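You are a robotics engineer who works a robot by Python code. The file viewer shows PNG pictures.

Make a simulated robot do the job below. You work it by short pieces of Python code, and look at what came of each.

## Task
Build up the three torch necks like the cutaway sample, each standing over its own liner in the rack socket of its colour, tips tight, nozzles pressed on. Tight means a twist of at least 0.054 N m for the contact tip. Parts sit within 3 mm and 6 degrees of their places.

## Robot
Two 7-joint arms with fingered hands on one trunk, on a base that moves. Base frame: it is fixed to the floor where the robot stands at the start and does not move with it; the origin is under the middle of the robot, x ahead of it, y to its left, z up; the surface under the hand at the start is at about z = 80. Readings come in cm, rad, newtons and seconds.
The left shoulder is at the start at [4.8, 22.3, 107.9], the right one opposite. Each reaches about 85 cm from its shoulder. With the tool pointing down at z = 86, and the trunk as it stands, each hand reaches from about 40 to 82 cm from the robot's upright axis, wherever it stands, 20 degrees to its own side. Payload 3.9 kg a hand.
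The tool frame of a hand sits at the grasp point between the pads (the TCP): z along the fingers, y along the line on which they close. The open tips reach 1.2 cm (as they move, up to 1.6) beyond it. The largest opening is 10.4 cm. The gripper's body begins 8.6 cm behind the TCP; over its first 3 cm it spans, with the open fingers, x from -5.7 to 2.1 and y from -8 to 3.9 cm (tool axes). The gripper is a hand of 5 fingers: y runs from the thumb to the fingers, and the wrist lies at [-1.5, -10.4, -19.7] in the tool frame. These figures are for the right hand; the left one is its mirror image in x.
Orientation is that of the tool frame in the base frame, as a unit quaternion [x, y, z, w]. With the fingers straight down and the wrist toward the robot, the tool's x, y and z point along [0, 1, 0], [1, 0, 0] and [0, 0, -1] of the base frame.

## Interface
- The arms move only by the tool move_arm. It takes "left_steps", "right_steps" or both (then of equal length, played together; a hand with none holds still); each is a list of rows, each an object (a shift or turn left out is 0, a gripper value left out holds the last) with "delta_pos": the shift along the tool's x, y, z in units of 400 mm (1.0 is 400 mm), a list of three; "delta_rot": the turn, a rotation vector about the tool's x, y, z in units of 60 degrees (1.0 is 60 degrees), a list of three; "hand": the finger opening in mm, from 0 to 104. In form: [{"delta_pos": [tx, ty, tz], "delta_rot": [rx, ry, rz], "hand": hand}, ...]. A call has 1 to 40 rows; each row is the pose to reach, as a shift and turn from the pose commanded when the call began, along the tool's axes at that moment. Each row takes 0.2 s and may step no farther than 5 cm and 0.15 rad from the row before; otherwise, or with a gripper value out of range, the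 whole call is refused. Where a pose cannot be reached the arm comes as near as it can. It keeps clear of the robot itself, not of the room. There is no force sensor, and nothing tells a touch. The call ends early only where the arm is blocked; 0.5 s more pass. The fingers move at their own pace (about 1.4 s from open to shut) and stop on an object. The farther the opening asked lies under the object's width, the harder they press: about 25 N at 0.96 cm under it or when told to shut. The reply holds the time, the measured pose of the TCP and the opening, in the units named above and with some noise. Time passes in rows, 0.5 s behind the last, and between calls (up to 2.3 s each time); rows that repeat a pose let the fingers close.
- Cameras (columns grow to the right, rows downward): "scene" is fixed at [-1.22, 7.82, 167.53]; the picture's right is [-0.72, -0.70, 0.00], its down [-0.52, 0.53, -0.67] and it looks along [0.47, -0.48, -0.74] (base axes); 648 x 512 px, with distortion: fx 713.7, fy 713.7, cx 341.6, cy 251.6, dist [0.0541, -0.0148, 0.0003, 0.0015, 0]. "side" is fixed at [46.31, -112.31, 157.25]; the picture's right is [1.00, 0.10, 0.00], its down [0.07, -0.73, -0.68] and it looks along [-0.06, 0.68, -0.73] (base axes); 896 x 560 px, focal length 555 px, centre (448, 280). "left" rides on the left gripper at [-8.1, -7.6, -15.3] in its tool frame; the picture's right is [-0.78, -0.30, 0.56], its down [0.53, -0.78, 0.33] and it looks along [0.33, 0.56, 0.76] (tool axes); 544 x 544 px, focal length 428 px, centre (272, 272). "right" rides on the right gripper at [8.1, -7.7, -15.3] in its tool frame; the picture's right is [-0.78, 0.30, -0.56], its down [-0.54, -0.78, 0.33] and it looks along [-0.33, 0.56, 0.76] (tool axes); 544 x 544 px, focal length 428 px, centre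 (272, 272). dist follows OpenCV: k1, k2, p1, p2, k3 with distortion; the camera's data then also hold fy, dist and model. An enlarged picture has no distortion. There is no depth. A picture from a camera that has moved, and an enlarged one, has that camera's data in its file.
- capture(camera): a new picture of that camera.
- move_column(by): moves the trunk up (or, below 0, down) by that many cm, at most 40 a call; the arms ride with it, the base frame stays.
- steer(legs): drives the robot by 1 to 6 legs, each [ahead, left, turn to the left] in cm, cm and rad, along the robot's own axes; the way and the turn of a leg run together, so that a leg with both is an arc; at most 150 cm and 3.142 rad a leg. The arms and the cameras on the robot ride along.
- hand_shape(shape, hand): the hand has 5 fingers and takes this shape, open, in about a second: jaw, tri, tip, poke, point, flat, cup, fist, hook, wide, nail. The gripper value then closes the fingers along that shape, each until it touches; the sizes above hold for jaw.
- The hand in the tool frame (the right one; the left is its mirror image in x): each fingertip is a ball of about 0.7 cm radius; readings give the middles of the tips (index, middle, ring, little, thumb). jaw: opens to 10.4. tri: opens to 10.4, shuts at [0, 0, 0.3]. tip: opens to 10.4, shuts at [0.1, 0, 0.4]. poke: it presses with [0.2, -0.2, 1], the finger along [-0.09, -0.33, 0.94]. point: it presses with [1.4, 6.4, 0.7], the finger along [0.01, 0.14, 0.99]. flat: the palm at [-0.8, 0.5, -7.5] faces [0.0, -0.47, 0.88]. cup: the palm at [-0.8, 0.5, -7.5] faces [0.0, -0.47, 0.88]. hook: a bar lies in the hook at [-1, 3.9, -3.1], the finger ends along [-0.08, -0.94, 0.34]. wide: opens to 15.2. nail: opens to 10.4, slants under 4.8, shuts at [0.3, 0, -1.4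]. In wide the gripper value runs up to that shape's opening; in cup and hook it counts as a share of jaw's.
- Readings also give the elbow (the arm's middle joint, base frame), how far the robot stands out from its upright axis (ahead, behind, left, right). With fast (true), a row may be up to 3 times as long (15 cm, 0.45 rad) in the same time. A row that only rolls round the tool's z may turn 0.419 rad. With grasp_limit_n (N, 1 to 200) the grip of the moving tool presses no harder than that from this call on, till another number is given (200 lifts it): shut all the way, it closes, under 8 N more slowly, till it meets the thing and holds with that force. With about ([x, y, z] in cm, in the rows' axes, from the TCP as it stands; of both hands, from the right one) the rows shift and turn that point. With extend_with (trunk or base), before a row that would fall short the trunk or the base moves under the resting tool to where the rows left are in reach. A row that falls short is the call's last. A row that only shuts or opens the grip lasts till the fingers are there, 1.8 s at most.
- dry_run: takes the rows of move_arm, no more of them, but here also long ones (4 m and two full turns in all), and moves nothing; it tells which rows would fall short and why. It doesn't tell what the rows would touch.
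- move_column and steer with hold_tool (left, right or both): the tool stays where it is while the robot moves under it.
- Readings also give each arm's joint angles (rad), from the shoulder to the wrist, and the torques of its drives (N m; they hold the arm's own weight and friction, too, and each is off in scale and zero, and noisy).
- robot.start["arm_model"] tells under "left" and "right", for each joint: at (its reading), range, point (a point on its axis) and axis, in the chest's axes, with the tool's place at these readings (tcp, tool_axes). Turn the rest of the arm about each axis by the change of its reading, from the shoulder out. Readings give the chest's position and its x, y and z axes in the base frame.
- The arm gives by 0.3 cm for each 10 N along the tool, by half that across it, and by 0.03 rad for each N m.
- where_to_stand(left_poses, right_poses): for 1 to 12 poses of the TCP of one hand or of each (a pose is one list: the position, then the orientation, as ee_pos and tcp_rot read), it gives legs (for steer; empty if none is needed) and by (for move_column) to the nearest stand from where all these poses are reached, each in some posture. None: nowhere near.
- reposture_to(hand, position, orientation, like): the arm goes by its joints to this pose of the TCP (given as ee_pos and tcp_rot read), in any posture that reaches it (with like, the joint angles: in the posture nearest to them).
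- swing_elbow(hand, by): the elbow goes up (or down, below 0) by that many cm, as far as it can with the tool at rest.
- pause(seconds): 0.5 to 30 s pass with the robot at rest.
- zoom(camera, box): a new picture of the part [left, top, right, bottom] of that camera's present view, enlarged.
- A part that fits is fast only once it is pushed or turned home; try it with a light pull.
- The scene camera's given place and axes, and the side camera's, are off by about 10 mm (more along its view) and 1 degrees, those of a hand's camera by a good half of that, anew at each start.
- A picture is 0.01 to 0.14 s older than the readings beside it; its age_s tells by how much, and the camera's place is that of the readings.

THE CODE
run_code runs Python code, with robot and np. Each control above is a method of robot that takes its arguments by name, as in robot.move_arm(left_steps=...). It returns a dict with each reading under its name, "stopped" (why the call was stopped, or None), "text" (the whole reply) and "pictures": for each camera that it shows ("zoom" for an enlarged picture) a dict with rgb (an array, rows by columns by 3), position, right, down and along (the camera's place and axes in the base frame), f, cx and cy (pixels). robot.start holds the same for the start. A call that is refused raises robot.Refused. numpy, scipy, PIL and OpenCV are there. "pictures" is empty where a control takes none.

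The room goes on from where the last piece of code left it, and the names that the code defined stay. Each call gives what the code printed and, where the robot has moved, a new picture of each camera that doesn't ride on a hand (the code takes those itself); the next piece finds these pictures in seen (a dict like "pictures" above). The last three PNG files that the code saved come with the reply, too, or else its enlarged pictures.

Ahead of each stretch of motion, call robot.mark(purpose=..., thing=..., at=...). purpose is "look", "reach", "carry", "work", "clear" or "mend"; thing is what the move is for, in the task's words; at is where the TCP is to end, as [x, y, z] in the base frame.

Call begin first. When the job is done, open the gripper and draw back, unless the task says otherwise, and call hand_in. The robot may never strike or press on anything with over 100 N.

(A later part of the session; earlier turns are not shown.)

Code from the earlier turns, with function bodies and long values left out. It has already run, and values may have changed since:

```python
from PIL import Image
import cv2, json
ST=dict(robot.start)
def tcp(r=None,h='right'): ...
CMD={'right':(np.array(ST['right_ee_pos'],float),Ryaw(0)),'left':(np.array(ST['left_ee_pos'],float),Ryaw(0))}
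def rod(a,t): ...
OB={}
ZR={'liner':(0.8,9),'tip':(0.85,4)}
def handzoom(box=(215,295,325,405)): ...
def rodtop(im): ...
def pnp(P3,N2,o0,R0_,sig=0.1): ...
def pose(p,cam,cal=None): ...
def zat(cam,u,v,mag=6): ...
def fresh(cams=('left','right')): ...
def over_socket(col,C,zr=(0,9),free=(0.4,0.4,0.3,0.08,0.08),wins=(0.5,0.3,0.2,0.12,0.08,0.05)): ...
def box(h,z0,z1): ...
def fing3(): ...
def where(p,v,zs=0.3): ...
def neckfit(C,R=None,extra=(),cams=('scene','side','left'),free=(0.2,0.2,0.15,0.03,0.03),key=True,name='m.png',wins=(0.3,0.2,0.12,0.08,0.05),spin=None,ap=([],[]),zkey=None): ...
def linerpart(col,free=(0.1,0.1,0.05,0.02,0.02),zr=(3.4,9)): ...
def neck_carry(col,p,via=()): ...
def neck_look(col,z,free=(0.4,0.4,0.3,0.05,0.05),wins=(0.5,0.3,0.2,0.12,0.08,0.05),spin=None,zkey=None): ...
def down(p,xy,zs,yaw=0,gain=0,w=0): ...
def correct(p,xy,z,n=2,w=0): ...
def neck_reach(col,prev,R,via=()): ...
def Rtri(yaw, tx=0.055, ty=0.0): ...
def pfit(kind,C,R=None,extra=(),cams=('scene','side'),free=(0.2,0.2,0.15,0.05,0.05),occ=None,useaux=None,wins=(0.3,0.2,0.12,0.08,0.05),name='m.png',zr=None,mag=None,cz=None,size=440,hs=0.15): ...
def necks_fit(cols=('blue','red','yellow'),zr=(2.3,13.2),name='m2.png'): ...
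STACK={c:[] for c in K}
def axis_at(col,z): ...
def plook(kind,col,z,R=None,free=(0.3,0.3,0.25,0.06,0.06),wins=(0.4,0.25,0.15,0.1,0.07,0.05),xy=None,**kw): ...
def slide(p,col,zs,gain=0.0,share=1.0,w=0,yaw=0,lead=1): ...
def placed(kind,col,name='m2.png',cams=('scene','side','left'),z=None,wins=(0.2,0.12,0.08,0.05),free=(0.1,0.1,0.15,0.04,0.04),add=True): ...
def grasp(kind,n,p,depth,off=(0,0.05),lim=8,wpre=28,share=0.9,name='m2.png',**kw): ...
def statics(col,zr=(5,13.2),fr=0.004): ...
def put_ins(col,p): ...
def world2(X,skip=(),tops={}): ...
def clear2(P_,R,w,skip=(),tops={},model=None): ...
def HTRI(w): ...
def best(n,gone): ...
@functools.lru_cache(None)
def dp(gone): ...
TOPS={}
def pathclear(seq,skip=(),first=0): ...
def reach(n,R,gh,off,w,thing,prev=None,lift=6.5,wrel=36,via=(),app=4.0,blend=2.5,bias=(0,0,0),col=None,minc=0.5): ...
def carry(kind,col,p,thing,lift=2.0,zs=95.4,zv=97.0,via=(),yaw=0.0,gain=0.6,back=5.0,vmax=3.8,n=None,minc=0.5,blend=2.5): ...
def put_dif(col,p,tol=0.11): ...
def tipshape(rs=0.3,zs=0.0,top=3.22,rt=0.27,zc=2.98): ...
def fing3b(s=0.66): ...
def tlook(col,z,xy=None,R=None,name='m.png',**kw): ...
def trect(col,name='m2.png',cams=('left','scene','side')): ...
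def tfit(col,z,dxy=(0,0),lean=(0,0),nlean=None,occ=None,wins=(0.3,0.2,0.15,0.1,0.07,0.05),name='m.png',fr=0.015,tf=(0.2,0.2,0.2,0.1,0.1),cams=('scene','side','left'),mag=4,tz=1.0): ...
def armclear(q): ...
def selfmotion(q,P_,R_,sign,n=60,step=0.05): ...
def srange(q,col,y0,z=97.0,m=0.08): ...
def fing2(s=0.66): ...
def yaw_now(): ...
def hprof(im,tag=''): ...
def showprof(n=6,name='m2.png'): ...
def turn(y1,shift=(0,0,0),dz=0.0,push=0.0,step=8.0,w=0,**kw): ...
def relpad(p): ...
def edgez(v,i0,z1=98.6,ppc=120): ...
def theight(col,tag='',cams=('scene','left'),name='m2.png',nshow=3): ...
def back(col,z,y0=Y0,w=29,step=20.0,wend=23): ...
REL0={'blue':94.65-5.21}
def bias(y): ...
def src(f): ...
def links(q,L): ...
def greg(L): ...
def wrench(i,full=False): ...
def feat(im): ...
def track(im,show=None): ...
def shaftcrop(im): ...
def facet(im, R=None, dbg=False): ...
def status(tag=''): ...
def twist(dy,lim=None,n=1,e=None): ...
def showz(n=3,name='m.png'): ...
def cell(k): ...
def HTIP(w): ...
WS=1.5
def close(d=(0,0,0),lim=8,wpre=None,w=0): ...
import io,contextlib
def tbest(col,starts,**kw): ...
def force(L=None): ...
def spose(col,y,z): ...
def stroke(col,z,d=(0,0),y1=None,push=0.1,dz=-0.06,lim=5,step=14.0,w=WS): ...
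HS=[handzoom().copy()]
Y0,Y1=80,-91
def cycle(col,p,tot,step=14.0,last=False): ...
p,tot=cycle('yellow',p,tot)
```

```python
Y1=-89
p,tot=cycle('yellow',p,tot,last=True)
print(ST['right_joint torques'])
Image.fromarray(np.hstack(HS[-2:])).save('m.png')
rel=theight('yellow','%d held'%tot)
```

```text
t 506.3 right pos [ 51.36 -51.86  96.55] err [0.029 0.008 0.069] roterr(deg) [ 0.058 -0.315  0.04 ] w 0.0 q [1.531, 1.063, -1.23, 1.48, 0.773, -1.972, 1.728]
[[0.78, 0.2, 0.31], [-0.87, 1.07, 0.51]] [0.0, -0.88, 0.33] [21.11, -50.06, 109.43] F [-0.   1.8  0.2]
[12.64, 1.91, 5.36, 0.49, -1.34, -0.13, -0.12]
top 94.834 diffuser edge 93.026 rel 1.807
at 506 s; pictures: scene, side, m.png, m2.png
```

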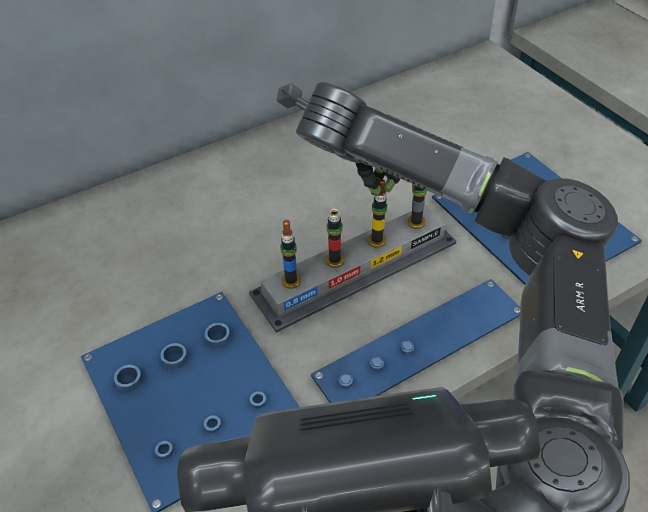

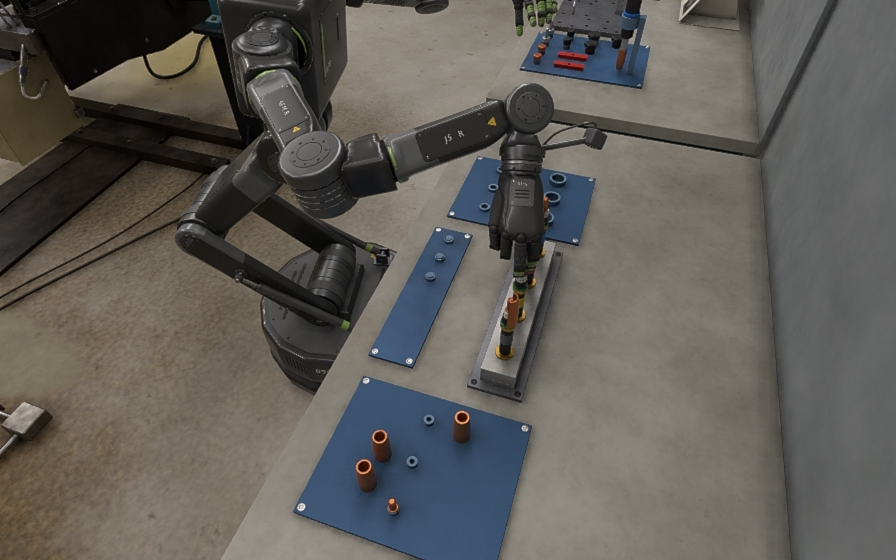

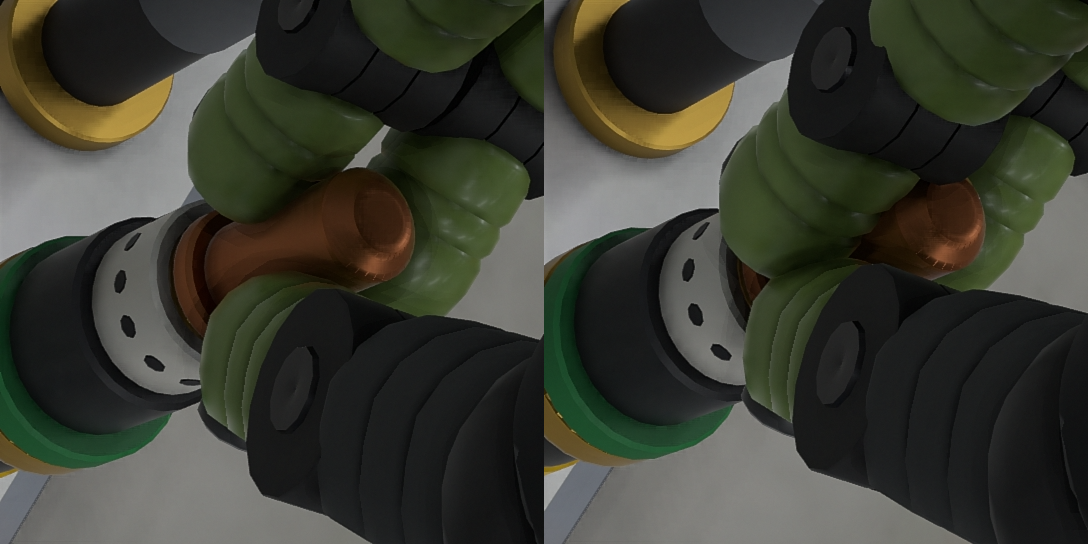

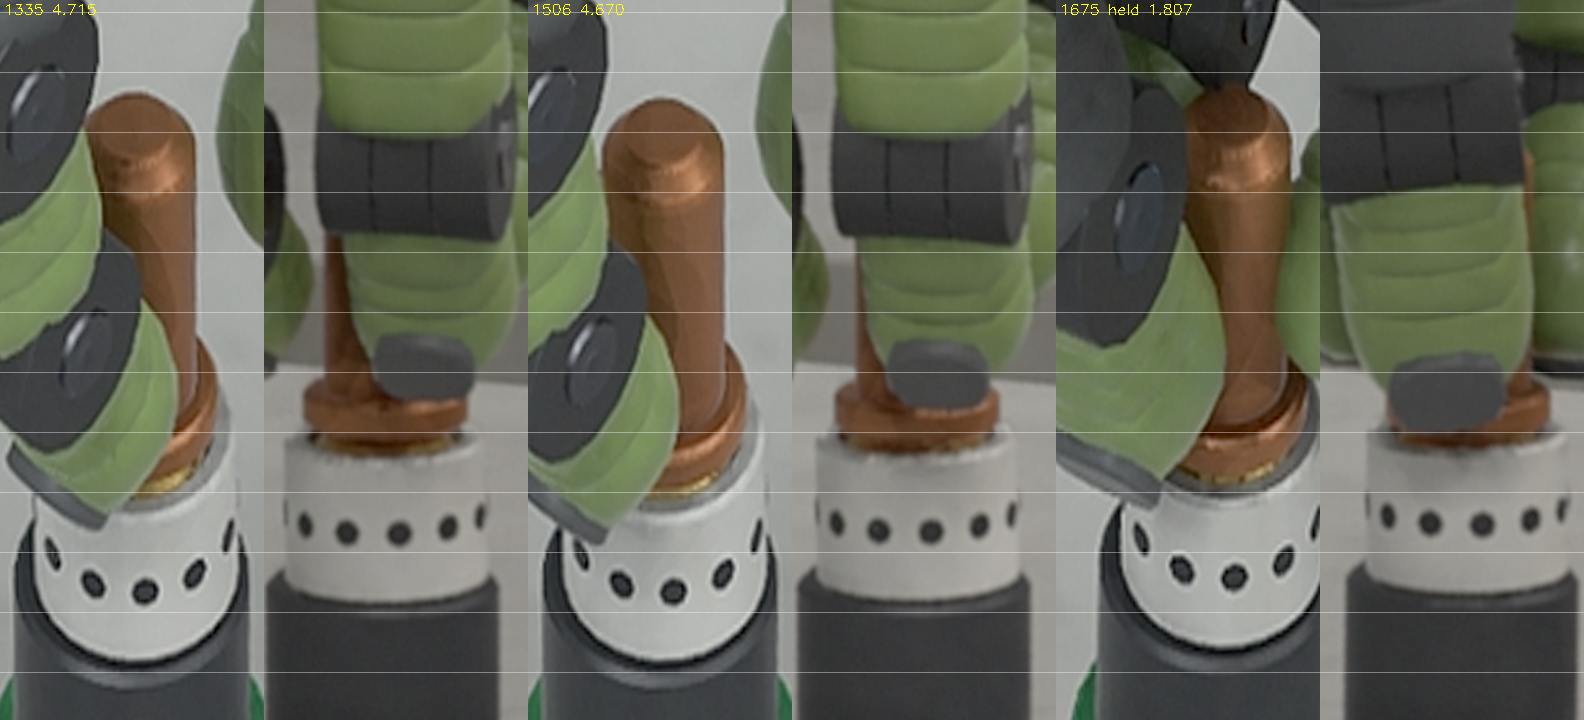

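```python
TOPS['yellow']=(95.1,97.5); STACK['yellow'].append(('tip',axis_at('yellow',94.22)))
RT=Rtri(-83)
reach('T3',RT,2.3,(0,0.15,0.27),22,'contact tip',prev='contact tip on the yellow neck',wrel=26,lift=3.4,via=[((44.0,-55.5,100.0),Rtri(-87)),((37.0,-77,95.0),Rtri(-84))],app=6.5,col='yellow',bias=(-0.08,0.12,-0.03)); print(ST['right_elbow'])
rel=theight('yellow','after'); print(rel+REL0['yellow'])
p=pfit('tip',OB['T3'],free=(0.03,0.03,0,0.01,0.01),useaux=('T3',),zr=ZR['tip'],cz=2.0); print(ST['right_fingertips'])
```

```text
path clearance ((1.71, 'Z3', 11), 16) 17
every row is in reach 24.7
t 508.1 right pos [ 51.28 -51.99  96.44] err [-0.051 -0.122 -0.041] roterr(deg) [ 0.173 -0.425  0.158] w 2.63 q [1.532, 1.061, -1.232, 1.477, 0.773, -1.97, 1.724]
t 512.2 right pos [ 35.75 -84.65  83.03] err [-0.147  0.081 -0.293] roterr(deg) [ 0.186 -0.364  0.235] w 2.25 q [1.253, 1.422, -1.414, 0.815, 1.079, -0.927, 1.094]
[10.02, -54.37, 109.03]
top 97.750 diffuser edge 93.079 rel 4.671
94.23085662933438
tip C [ 35.831 -84.817  80.732] lean(deg) [-0.01 -0.48] yaw -0.0 sd [0.014 0.02  0.006 0.007]
    ri0:74/104 sc0:30/72 si0:36/107 ri1:33/33 {'right': [0.0, 0.3, -0.02]} sd [0.026 0.018 0.026]
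axis at pads [0.02 0.47] axis [ 0.006  0.061 -0.998] base depth 2.3 true-cmd [-0.15  0.38 -0.31]
[[0.97, 1.76, 0.42], [-0.84, 1.78, 0.39], [-2.46, -0.71, -5.46], [-3.58, -0.76, -6.21], [0.04, -1.89, 0.28]]
at 512 s; pictures: scene, side, m2.png, m.png
```

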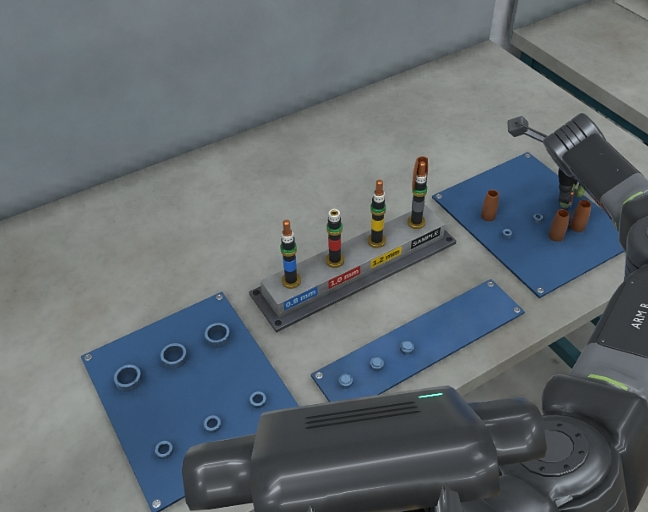

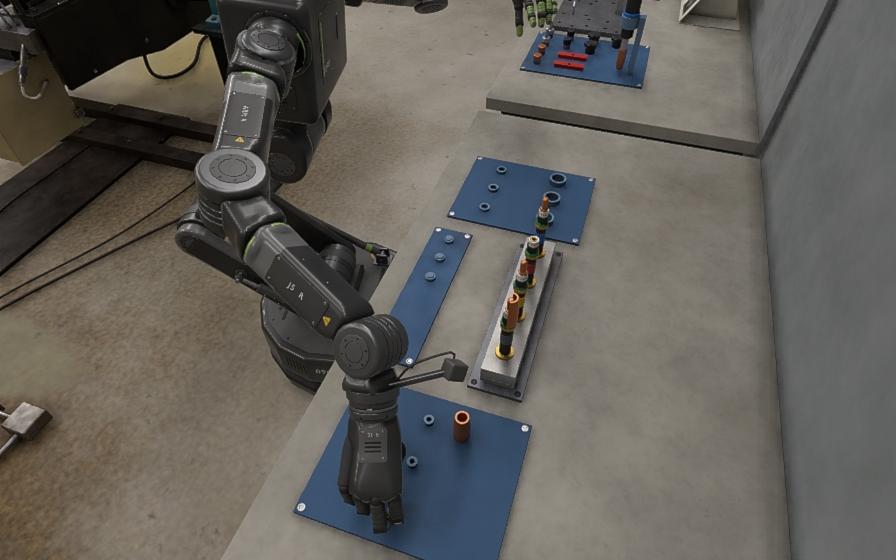

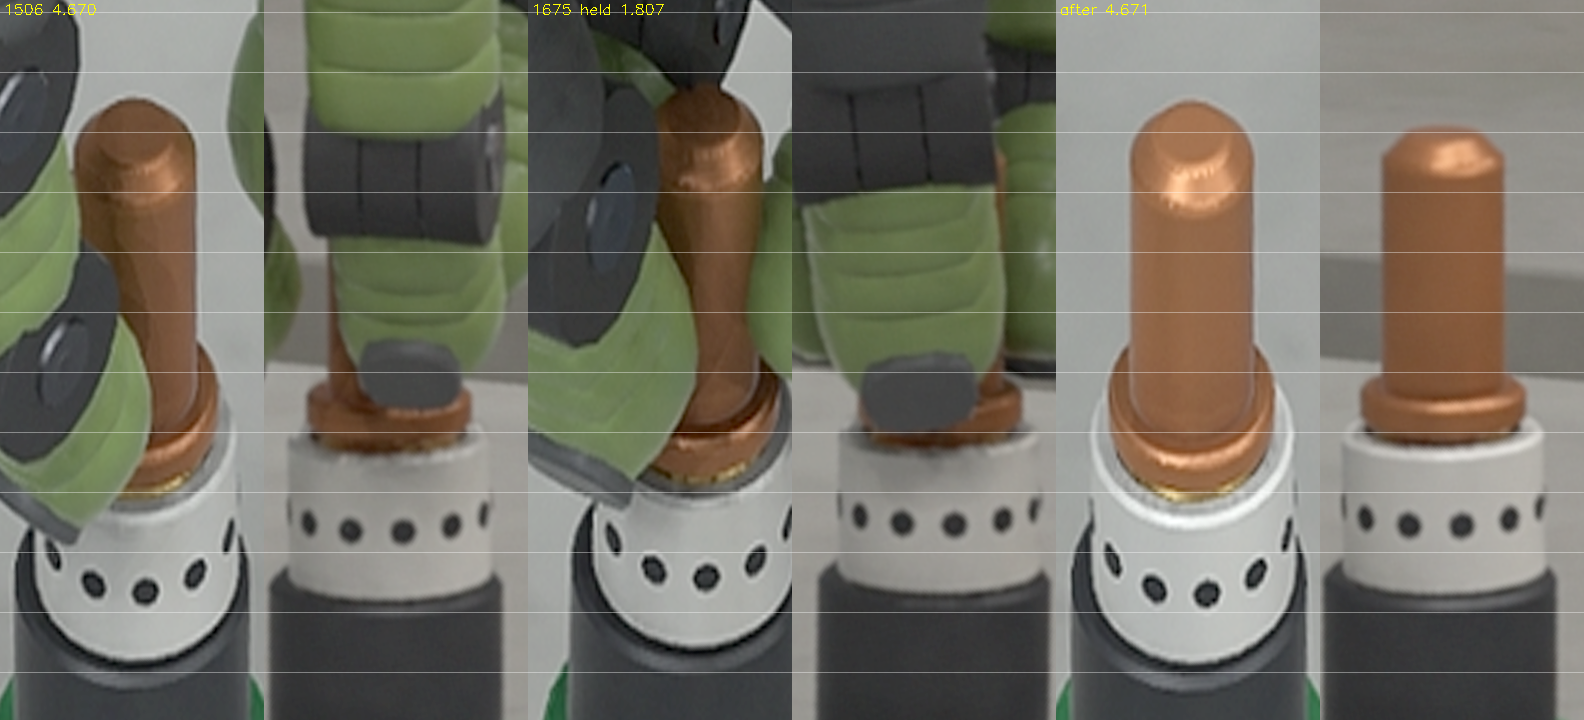

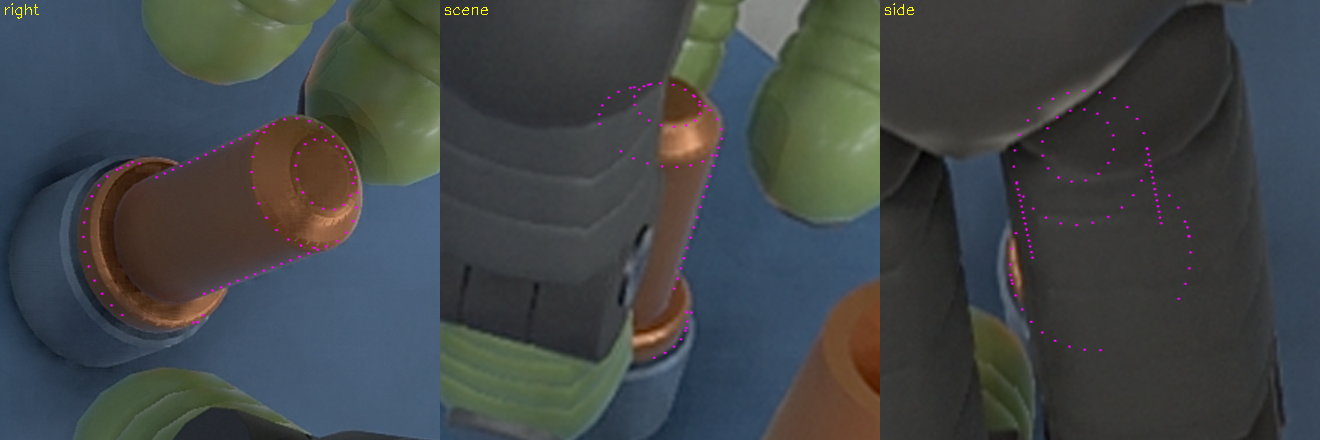

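```python
t,R=tcp(); v=p['v']; tr=np.array(v['p']['position'])-R@[8.1,-7.7,-15.3]; print(t,tr.round(2),ST['right_ee_pos'])
for i in range(3):
    pz=robot.capture(camera='right')['pictures']['right']; print((np.array(pz['position'])-R@[8.1,-7.7,-15.3]).round(2))
def where(p,v,zs=0.3):
    t,R_=tcp(); t=np.array(v['p']['position'])-R_@[8.1,-7.7,-15.3]+v['s']; a_=R_.T@p['R'][:,2]; c_=R_.T@(p['C']-t); pad=c_+a_*(zs-c_[2])/a_[2]; p['depth']=c_[2]
    print('axis at pads',pad[:2].round(2),'axis',a_.round(3),'base depth',c_[2].round(2),'true-cmd',(t-CMD['right'][0]).round(2)); return pad
p['pad']=where(p,v)
```

```text
[ 35.75 -84.65  83.03] [ 35.83 -84.76  83.23] [35.75, -84.65, 83.03]
[ 35.83 -84.76  83.23]
[ 35.83 -84.76  83.23]
[ 35.83 -84.76  83.23]
axis at pads [-0.05  0.35] axis [ 0.006  0.061 -0.998] base depth 2.5 true-cmd [-0.06  0.26 -0.11]
at 512 s; pictures: none, as the robot has not moved
```

```python
c,R=CMD['right']; close(R@[-0.03,0.12,0]+[0,0,-0.04],lim=5,wpre=15,w=WS)
p=pfit('tip',OB['T3'],useaux=('T3',),cams=(),zr=ZR['tip'],cz=2.0,free=(0.05,0.05,0.03,0.04,0.04),occ=fing3b(),wins=(0.3,0.2,0.15,0.1,0.06,0.04))
Image.fromarray(handzoom()).save('m2.png')
```

```text
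t 514.2 right pos [ 35.69 -84.9   83.19] err [-0.192 -0.046 -0.1  ] roterr(deg) [ 0.186 -0.364  0.235] w 0.28 q [1.248, 1.417, -1.41, 0.798, 1.084, -0.922, 1.084]
[[0.94, 0.94, 0.49], [-0.94, 0.59, 0.24], [-2.53, -0.71, -6.12], [-3.71, -0.66, -6.71], [0.08, -0.98, 0.26]]
tip C [ 35.849 -84.763  80.726] lean(deg) [1.01 1.16] yaw -0.0 sd [0.043 0.033 0.029 0.015 0.02 ]
    ri0:45/79 ri1:33/33 {'right': [0.01, 0.19, 0.0]} sd [0.068 0.038 0.061]
axis at pads [ 0.15 -0.02] axis [ 0.027  0.035 -0.999] base depth 2.38 true-cmd [-0.15  0.11 -0.18]
at 514 s; pictures: scene, side, m.png, m2.png
```

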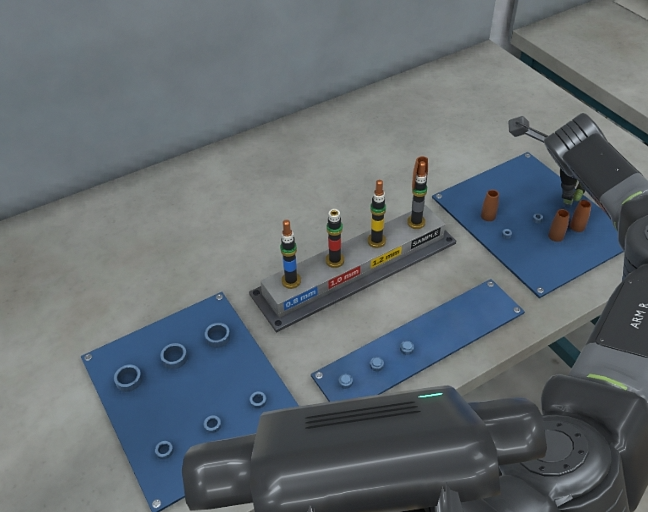

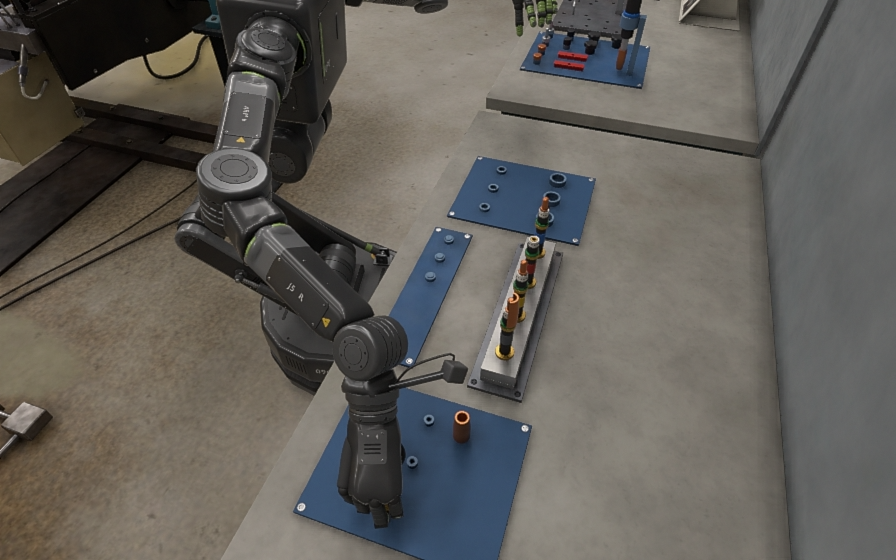

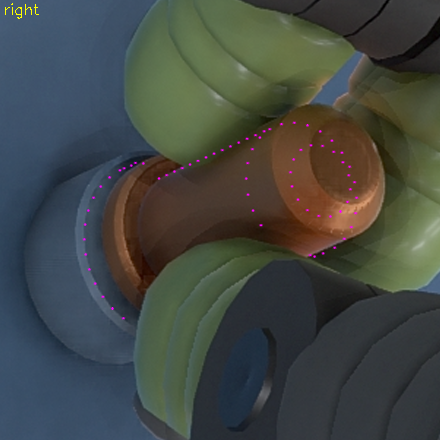

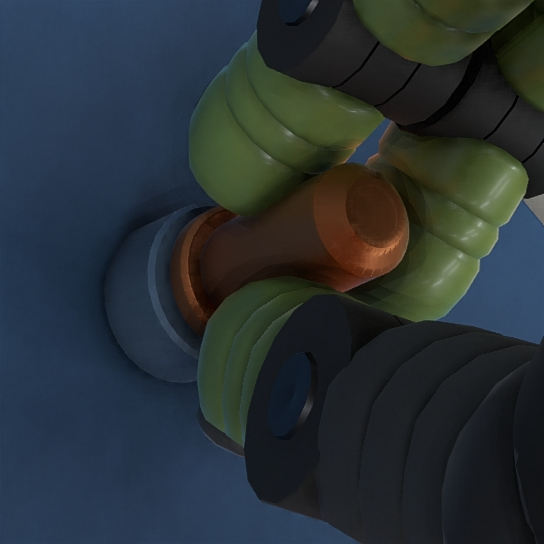

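```python
c,R=CMD['right']; YW_=128
p['R']=np.eye(3); p['C']=c+R@[0.03,0.28,2.33]-rod([0,0,1],np.radians(-YW_))@[0.09,-0.04,0]
carry('tip','red',p,'contact tip',lift=6,zs=95.3,zv=96.6,via=[((39.0,-60,94),0.4)],yaw=YW_,n='T3',back=6,gain=0)
p=tbest('red',[(0,0,95.3,0,0),(0,0.15,95.25,0,0),(0,-0.15,95.35,0,0),(-0.12,0,95.3,0,0),(0.12,0,95.2,0,0)],wins=(0.25,0.15,0.1,0.07,0.05)); trect('red')
```

```text
path clearance ((1.64, 'yellow', 3), 17) 24
t 519.4 right pos [ 52.84 -44.59  97.64] err [-0.017 -0.104  0.029] roterr(deg) [ 0.214 -0.272 -0.073] w 0.24 q [1.51, 1.243, -1.187, 1.299, 1.939, -1.265, -0.773]
[[0.93, 0.85, 0.41], [-0.94, 0.59, 0.24], [-2.48, -0.55, -6.41], [-3.69, -0.61, -6.9], [-0.08, -0.84, 0.37]] [15.94, -52.84, 110.44]
2.24 [-0.28 -0.23] 95.35 [2.7 2.2] {'right': 0.78, 'scene': 0.49, 'side': 0.44, 'left': 0.53}
1.78 [-0.05  0.17] 95.32 [-0.7 -5.3] {'right': 0.62, 'scene': 0.42, 'side': 0.4, 'left': 0.34}
2.36 [-0.27 -0.22] 95.37 [1.9 1.7] {'right': 0.73, 'scene': 0.64, 'side': 0.37, 'left': 0.62}
2.33 [-0.27 -0.21] 95.37 [1.8 1.5] {'right': 0.71, 'scene': 0.58, 'side': 0.39, 'left': 0.65}
2.03 [ 0.22 -0.1 ] 95.12 [-2.8 -0.7] {'right': 0.79, 'scene': 0.42, 'side': 0.46, 'left': 0.36}
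tip C [ 52.794 -44.37   95.362] lean(deg) [0.06 1.55] yaw 0.0 sd [0.011 0.017 0.008 0.006 0.007]
neck C [ 53.007 -44.081  82.007] lean(deg) [ 0.04 -0.24] yaw -0.0 sd [0. 0.]
    ri0:66/81 ri1:152/257 ri2:91/102 ri3:66/100 ri4:107/111 sc0:48/87 sc1:222/297 sc2:83/104 sc3:67/112 sc4:110/126 si0:36/89 si1:183/292 si2:75/104 si3:83/111 si4:108/120 le0:56/88 le1:173/273 le2:90/110 le3:75/109 le4:90/131 {'left': [-0.07, 0.02, 0.09], 'right': [-0.13, -0.07, -0.0]} sd [0.015 0.074 0.023 0.026 0.005 0.043]
axis at pads [0.09 0.21] axis [ 0.018  0.081 -0.997] base depth 2.3 true-cmd [-0.16 -0.05  0.04]
off axis [-0.246 -0.229] z 95.362 above seat 1.162
at 519 s; pictures: scene, side, tmp.png, m.png, m2.png
```

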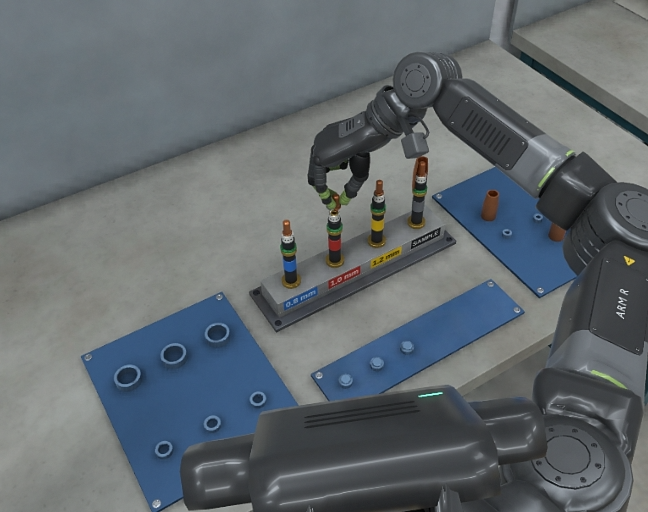

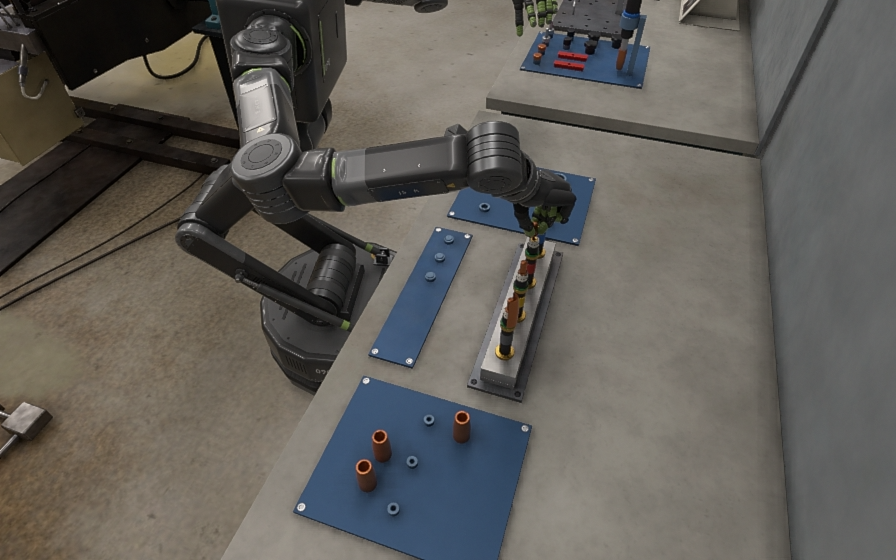

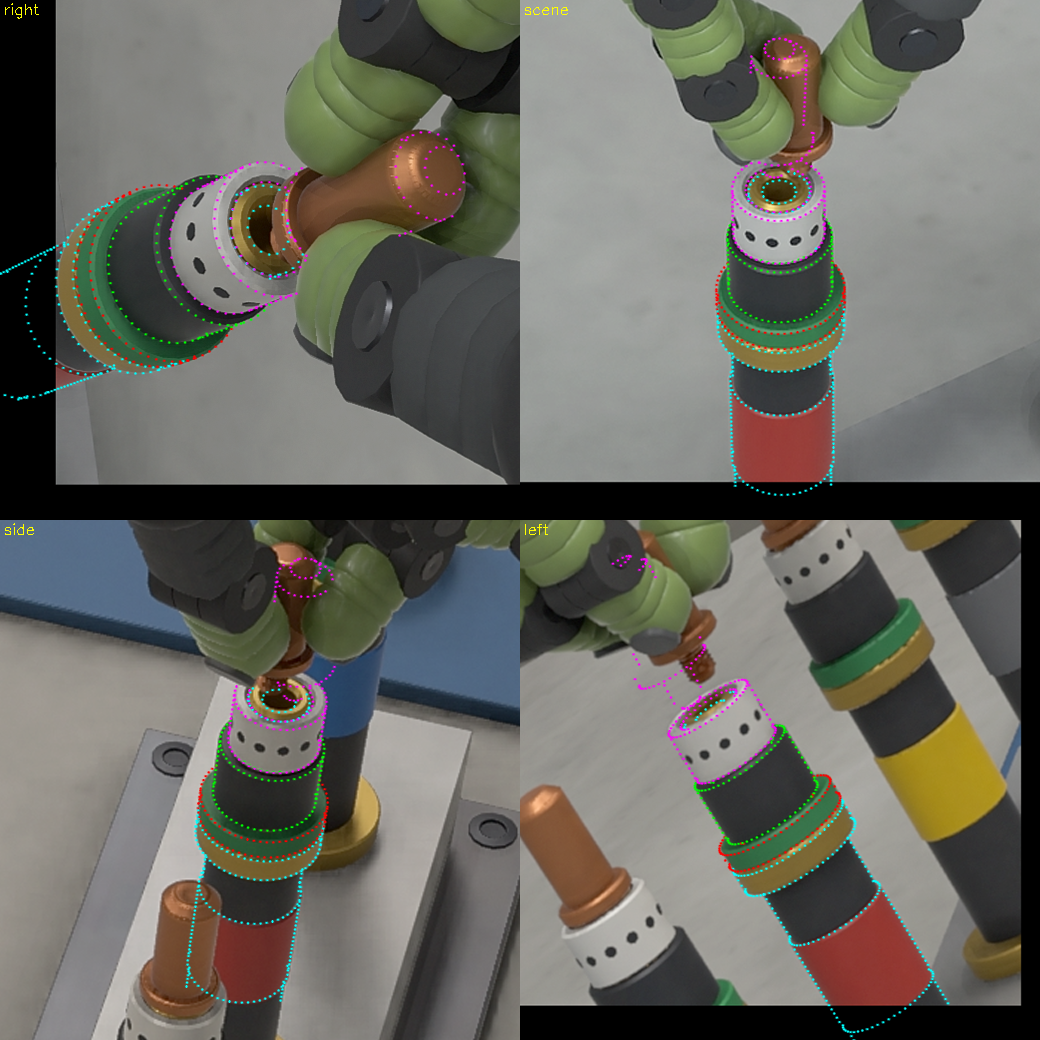

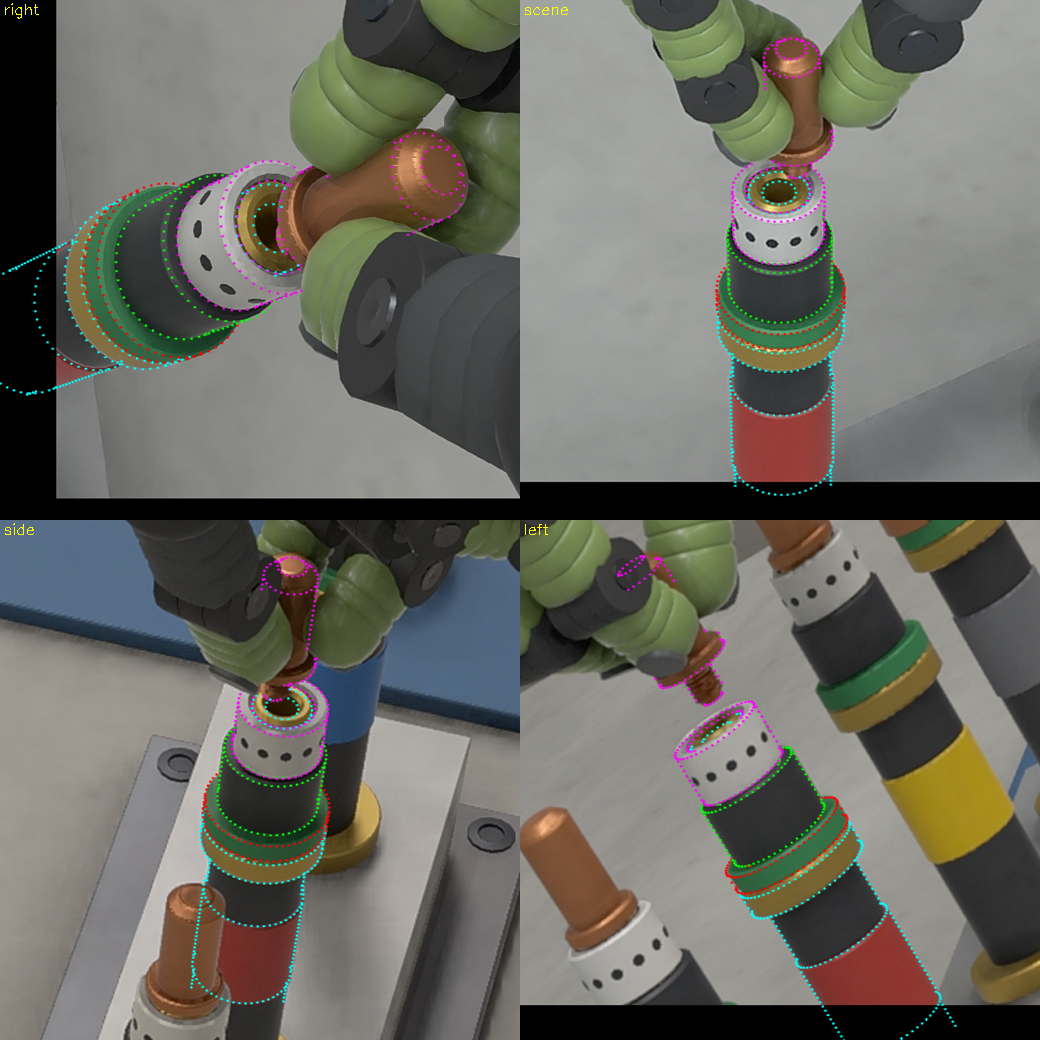

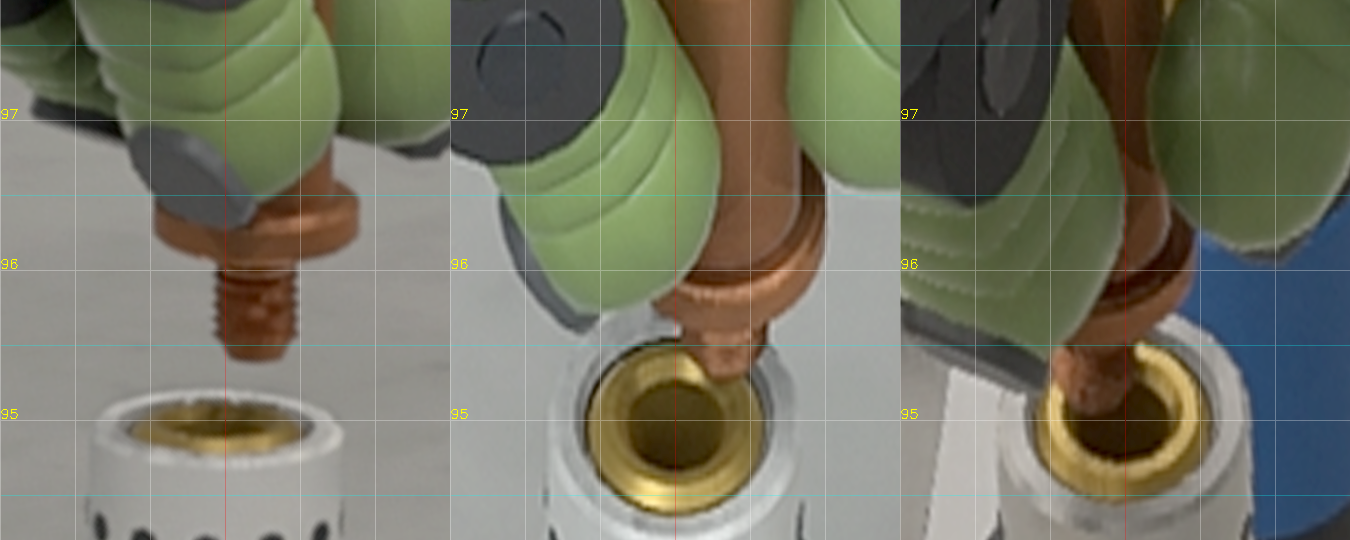

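```python
slide(p,'red',[95.27,95.13,95.05],share=0.92,lead=2,gain=0.0,w=WS)
p=tbest('red',[(0,0,95.08,0,1.5),(-0.12,-0.1,95.12,0,1.5),(0.1,0.1,95.05,0,1.5)],wins=(0.25,0.15,0.1,0.07,0.05)); trect('red')
```

```text
t 520.1 right pos [ 53.18 -44.3   97.28] err [ 0.097 -0.027 -0.019] roterr(deg) [ 0.171 -0.378 -0.076] w 0.24 q [1.504, 1.234, -1.187, 1.293, 1.936, -1.26, -0.773]
2.37 [ 0.05 -0.07] 95.09 [-0.4  2.3] {'right': 0.73, 'scene': 0.53, 'side': 0.51, 'left': 0.6}
2.4 [-0.07 -0.03] 95.19 [1.9 1.4] {'right': 0.84, 'scene': 0.63, 'side': 0.57, 'left': 0.36}
2.43 [ 0.01 -0.06] 95.09 [1.9 2.1] {'right': 0.71, 'scene': 0.56, 'side': 0.54, 'left': 0.62}
tip C [ 53.071 -44.207  95.096] lean(deg) [1.59 2.15] yaw -0.0 sd [0.012 0.018 0.008 0.006 0.007]
neck C [ 53.007 -44.081  82.007] lean(deg) [ 0.04 -0.23] yaw -0.0 sd [0. 0.]
    ri0:64/86 ri1:124/259 ri2:80/101 ri3:72/100 ri4:88/107 sc0:41/85 sc1:227/293 sc2:81/104 sc3:68/112 sc4:94/122 si0:44/88 si1:195/284 si2:62/104 si3:84/111 si4:102/116 le0:57/89 le1:192/273 le2:91/110 le3:75/109 le4:90/131 {'left': [-0.05, 0.04, 0.09], 'right': [0.02, -0.07, 0.13]} sd [0.015 0.071 0.022 0.025 0.005 0.04 ]
axis at pads [0.05 0.21] axis [ 0.005  0.108 -0.994] base depth 2.26 true-cmd [-0.08 -0.06  0.05]
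off axis [ 0.032 -0.067] z 95.096 above seat 0.896
at 520 s; pictures: scene, side, tmp.png, m.png, m2.png
```

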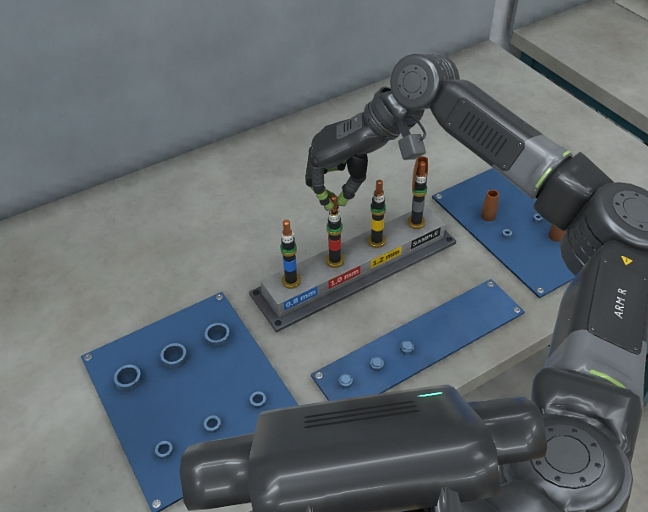

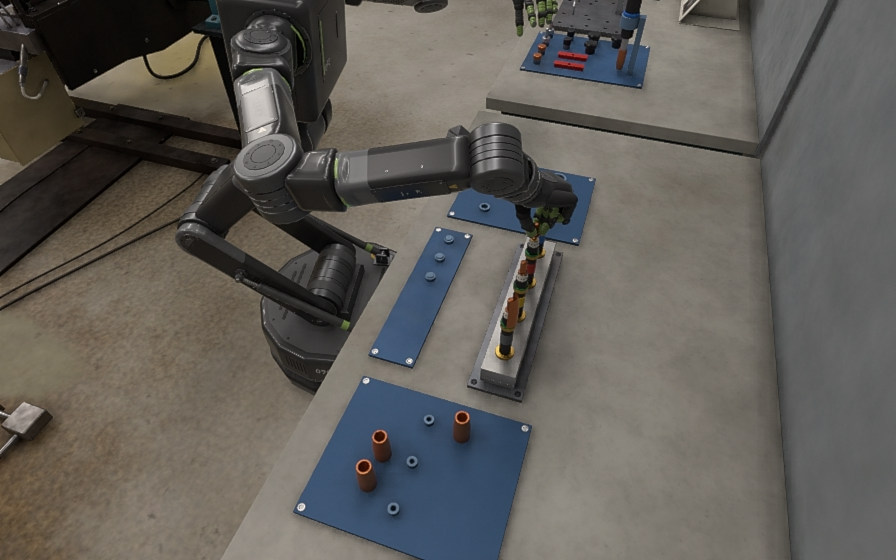

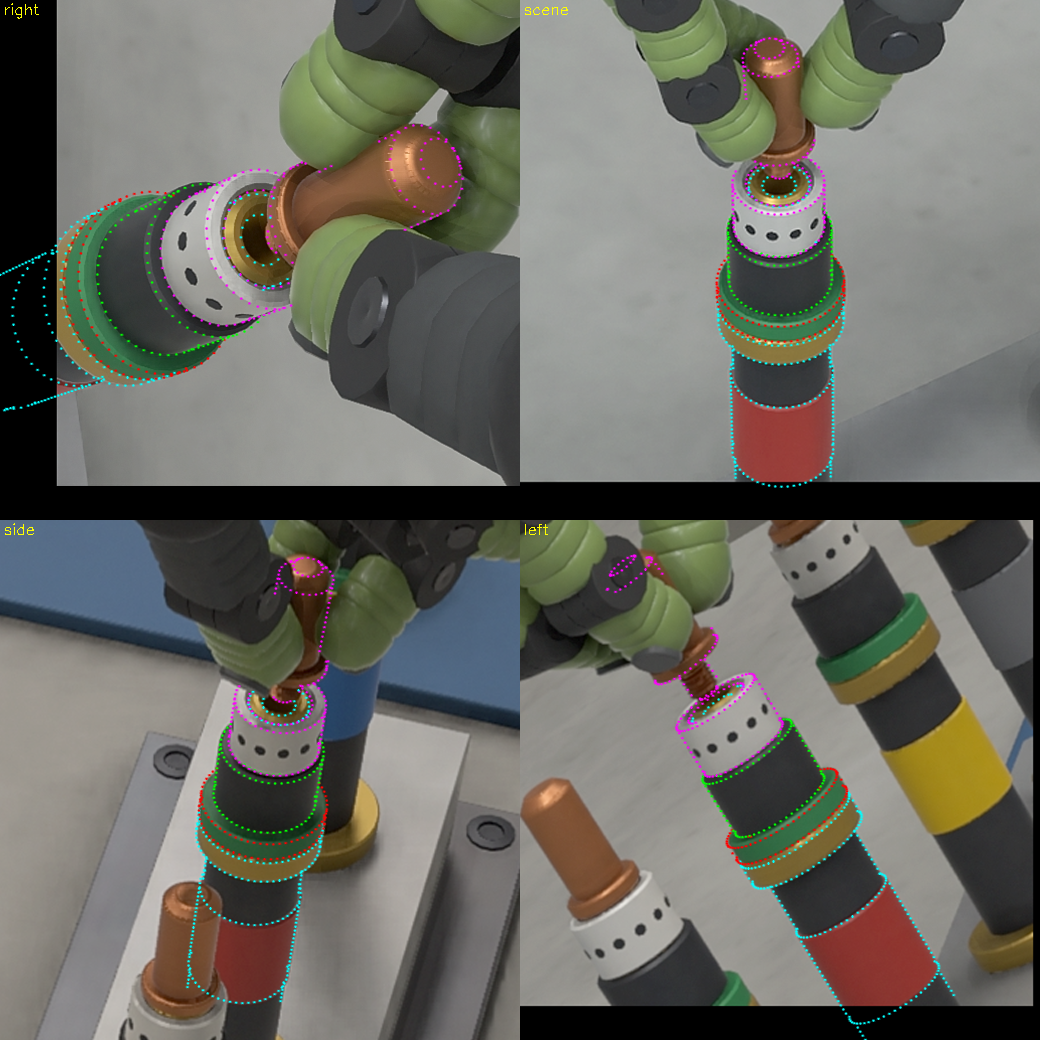

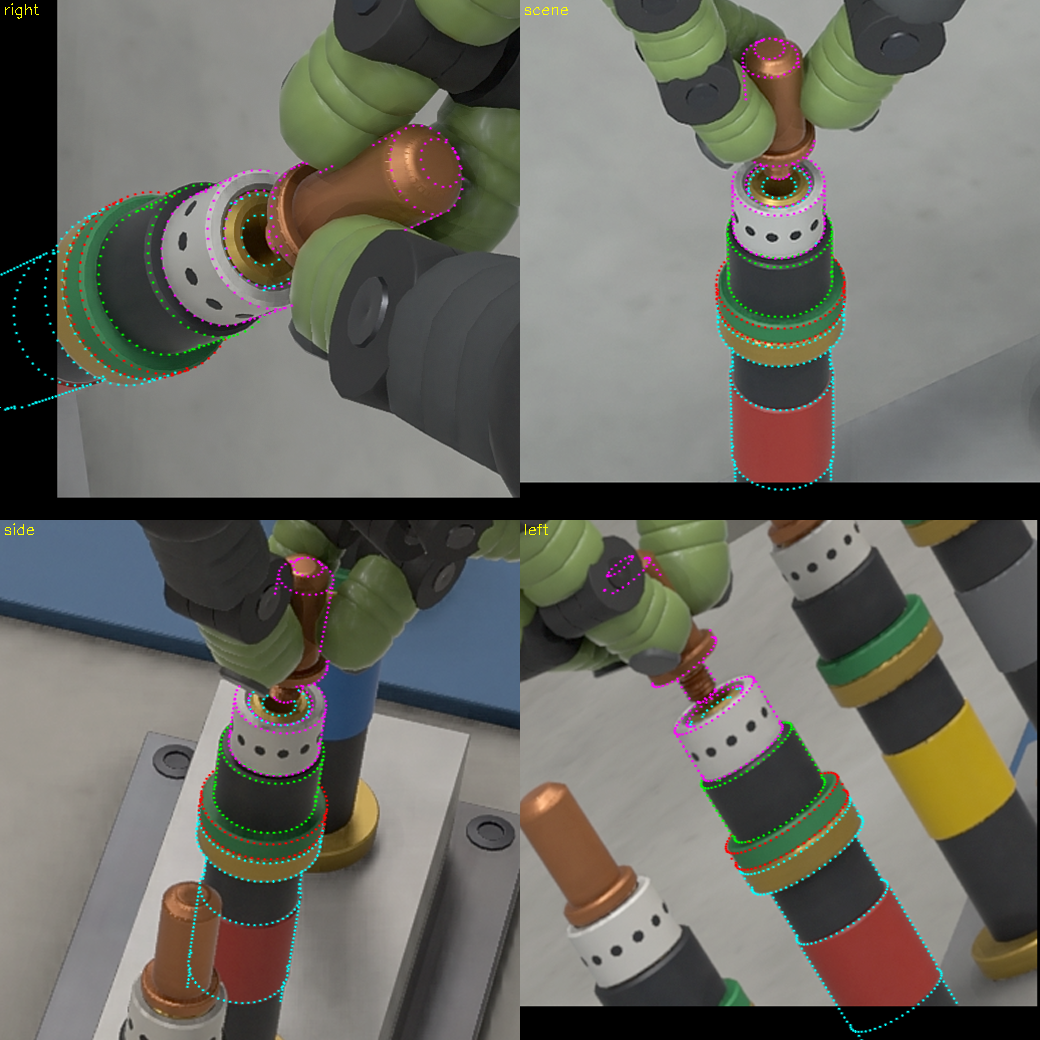

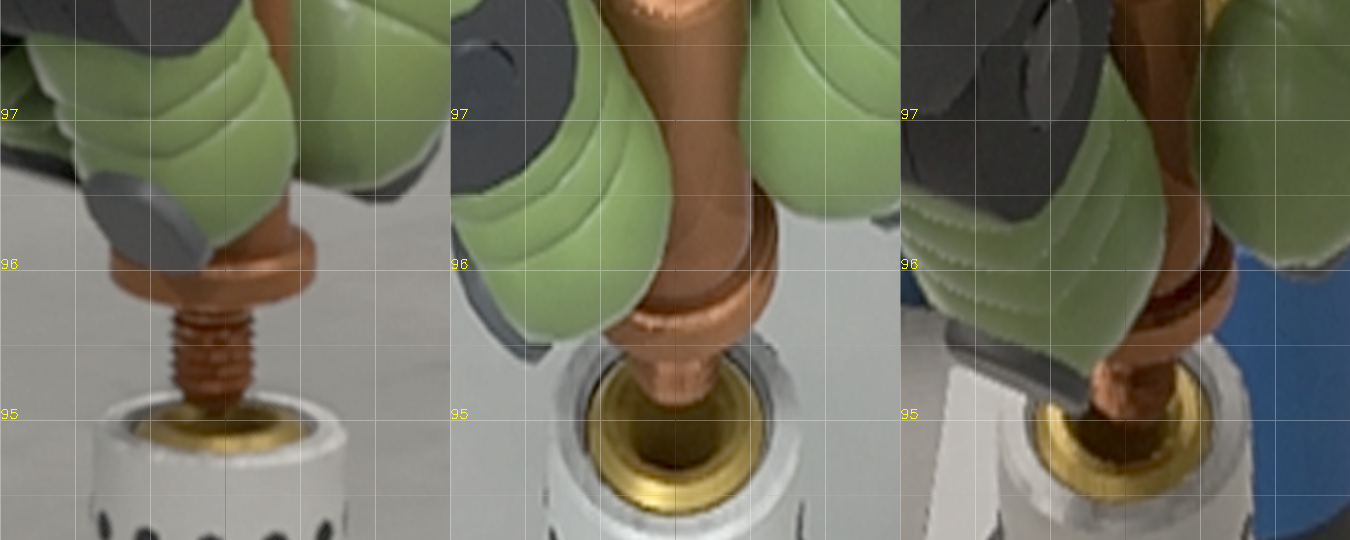

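```python
slide(p,'red',[94.98,94.84,94.7,94.6],share=0.6,w=WS)
p=tfit('red',94.66,lean=(0.5,1)); trect('red'); print(ST['right_fingertips'],force().round(1))
q0=np.array(ST['right_joint angles']); print(q0,srange(q0,'red',45))
```

```text
t 521.4 right pos [ 53.03 -44.29  96.9 ] err [-0.033 -0.059  0.096] roterr(deg) [ 0.276 -0.421 -0.075] w 0.24 q [1.492, 1.237, -1.187, 1.299, 1.937, -1.246, -0.777]
tip C [ 52.988 -43.928  94.735] lean(deg) [ 0.93 -3.61] yaw 0.0 sd [0.018 0.033 0.009 0.007 0.012]
neck C [ 53.041 -44.148  82.006] lean(deg) [-0.12  0.32] yaw 0.0 sd [0.009 0.011 0.004 0.001 0.001]
    ri0:51/74 ri1:141/243 ri2:99/101 ri3:84/100 ri4:82/88 sc0:39/75 sc1:228/275 sc2:93/104 sc3:95/112 sc4:87/104 si0:49/81 si1:200/273 si2:80/104 si3:91/111 si4:84/101 le0:31/75 le1:204/267 le2:98/110 le3:80/109 le4:87/121 {'left': [-0.08, 0.04, 0.1], 'right': [0.02, -0.09, 0.08]} sd [0.015 0.07  0.022 0.025 0.004 0.04 ]
axis at pads [0.13 0.18] axis [-0.058  0.03  -0.998] base depth 2.21 true-cmd [-0.09 -0.05  0.13]
neck top pushed [-0.021  0.061  0.   ] tip in neck [-0.025  0.149] h 94.736 rel lean [ 1.  -3.9]
[[0.93, 0.85, 0.41], [-0.94, 0.59, 0.24], [-2.48, -0.55, -6.41], [-3.69, -0.61, -6.9], [-0.08, -0.84, 0.37]] [ 0.4 -0.2  0.2]
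[ 1.492  1.237 -1.187  1.299  1.937 -1.246 -0.777] [(95, 6, np.float64(1.2)), (-75, 6, np.float64(1.5))]
at 521 s; pictures: scene, side, m.png, m2.png
```

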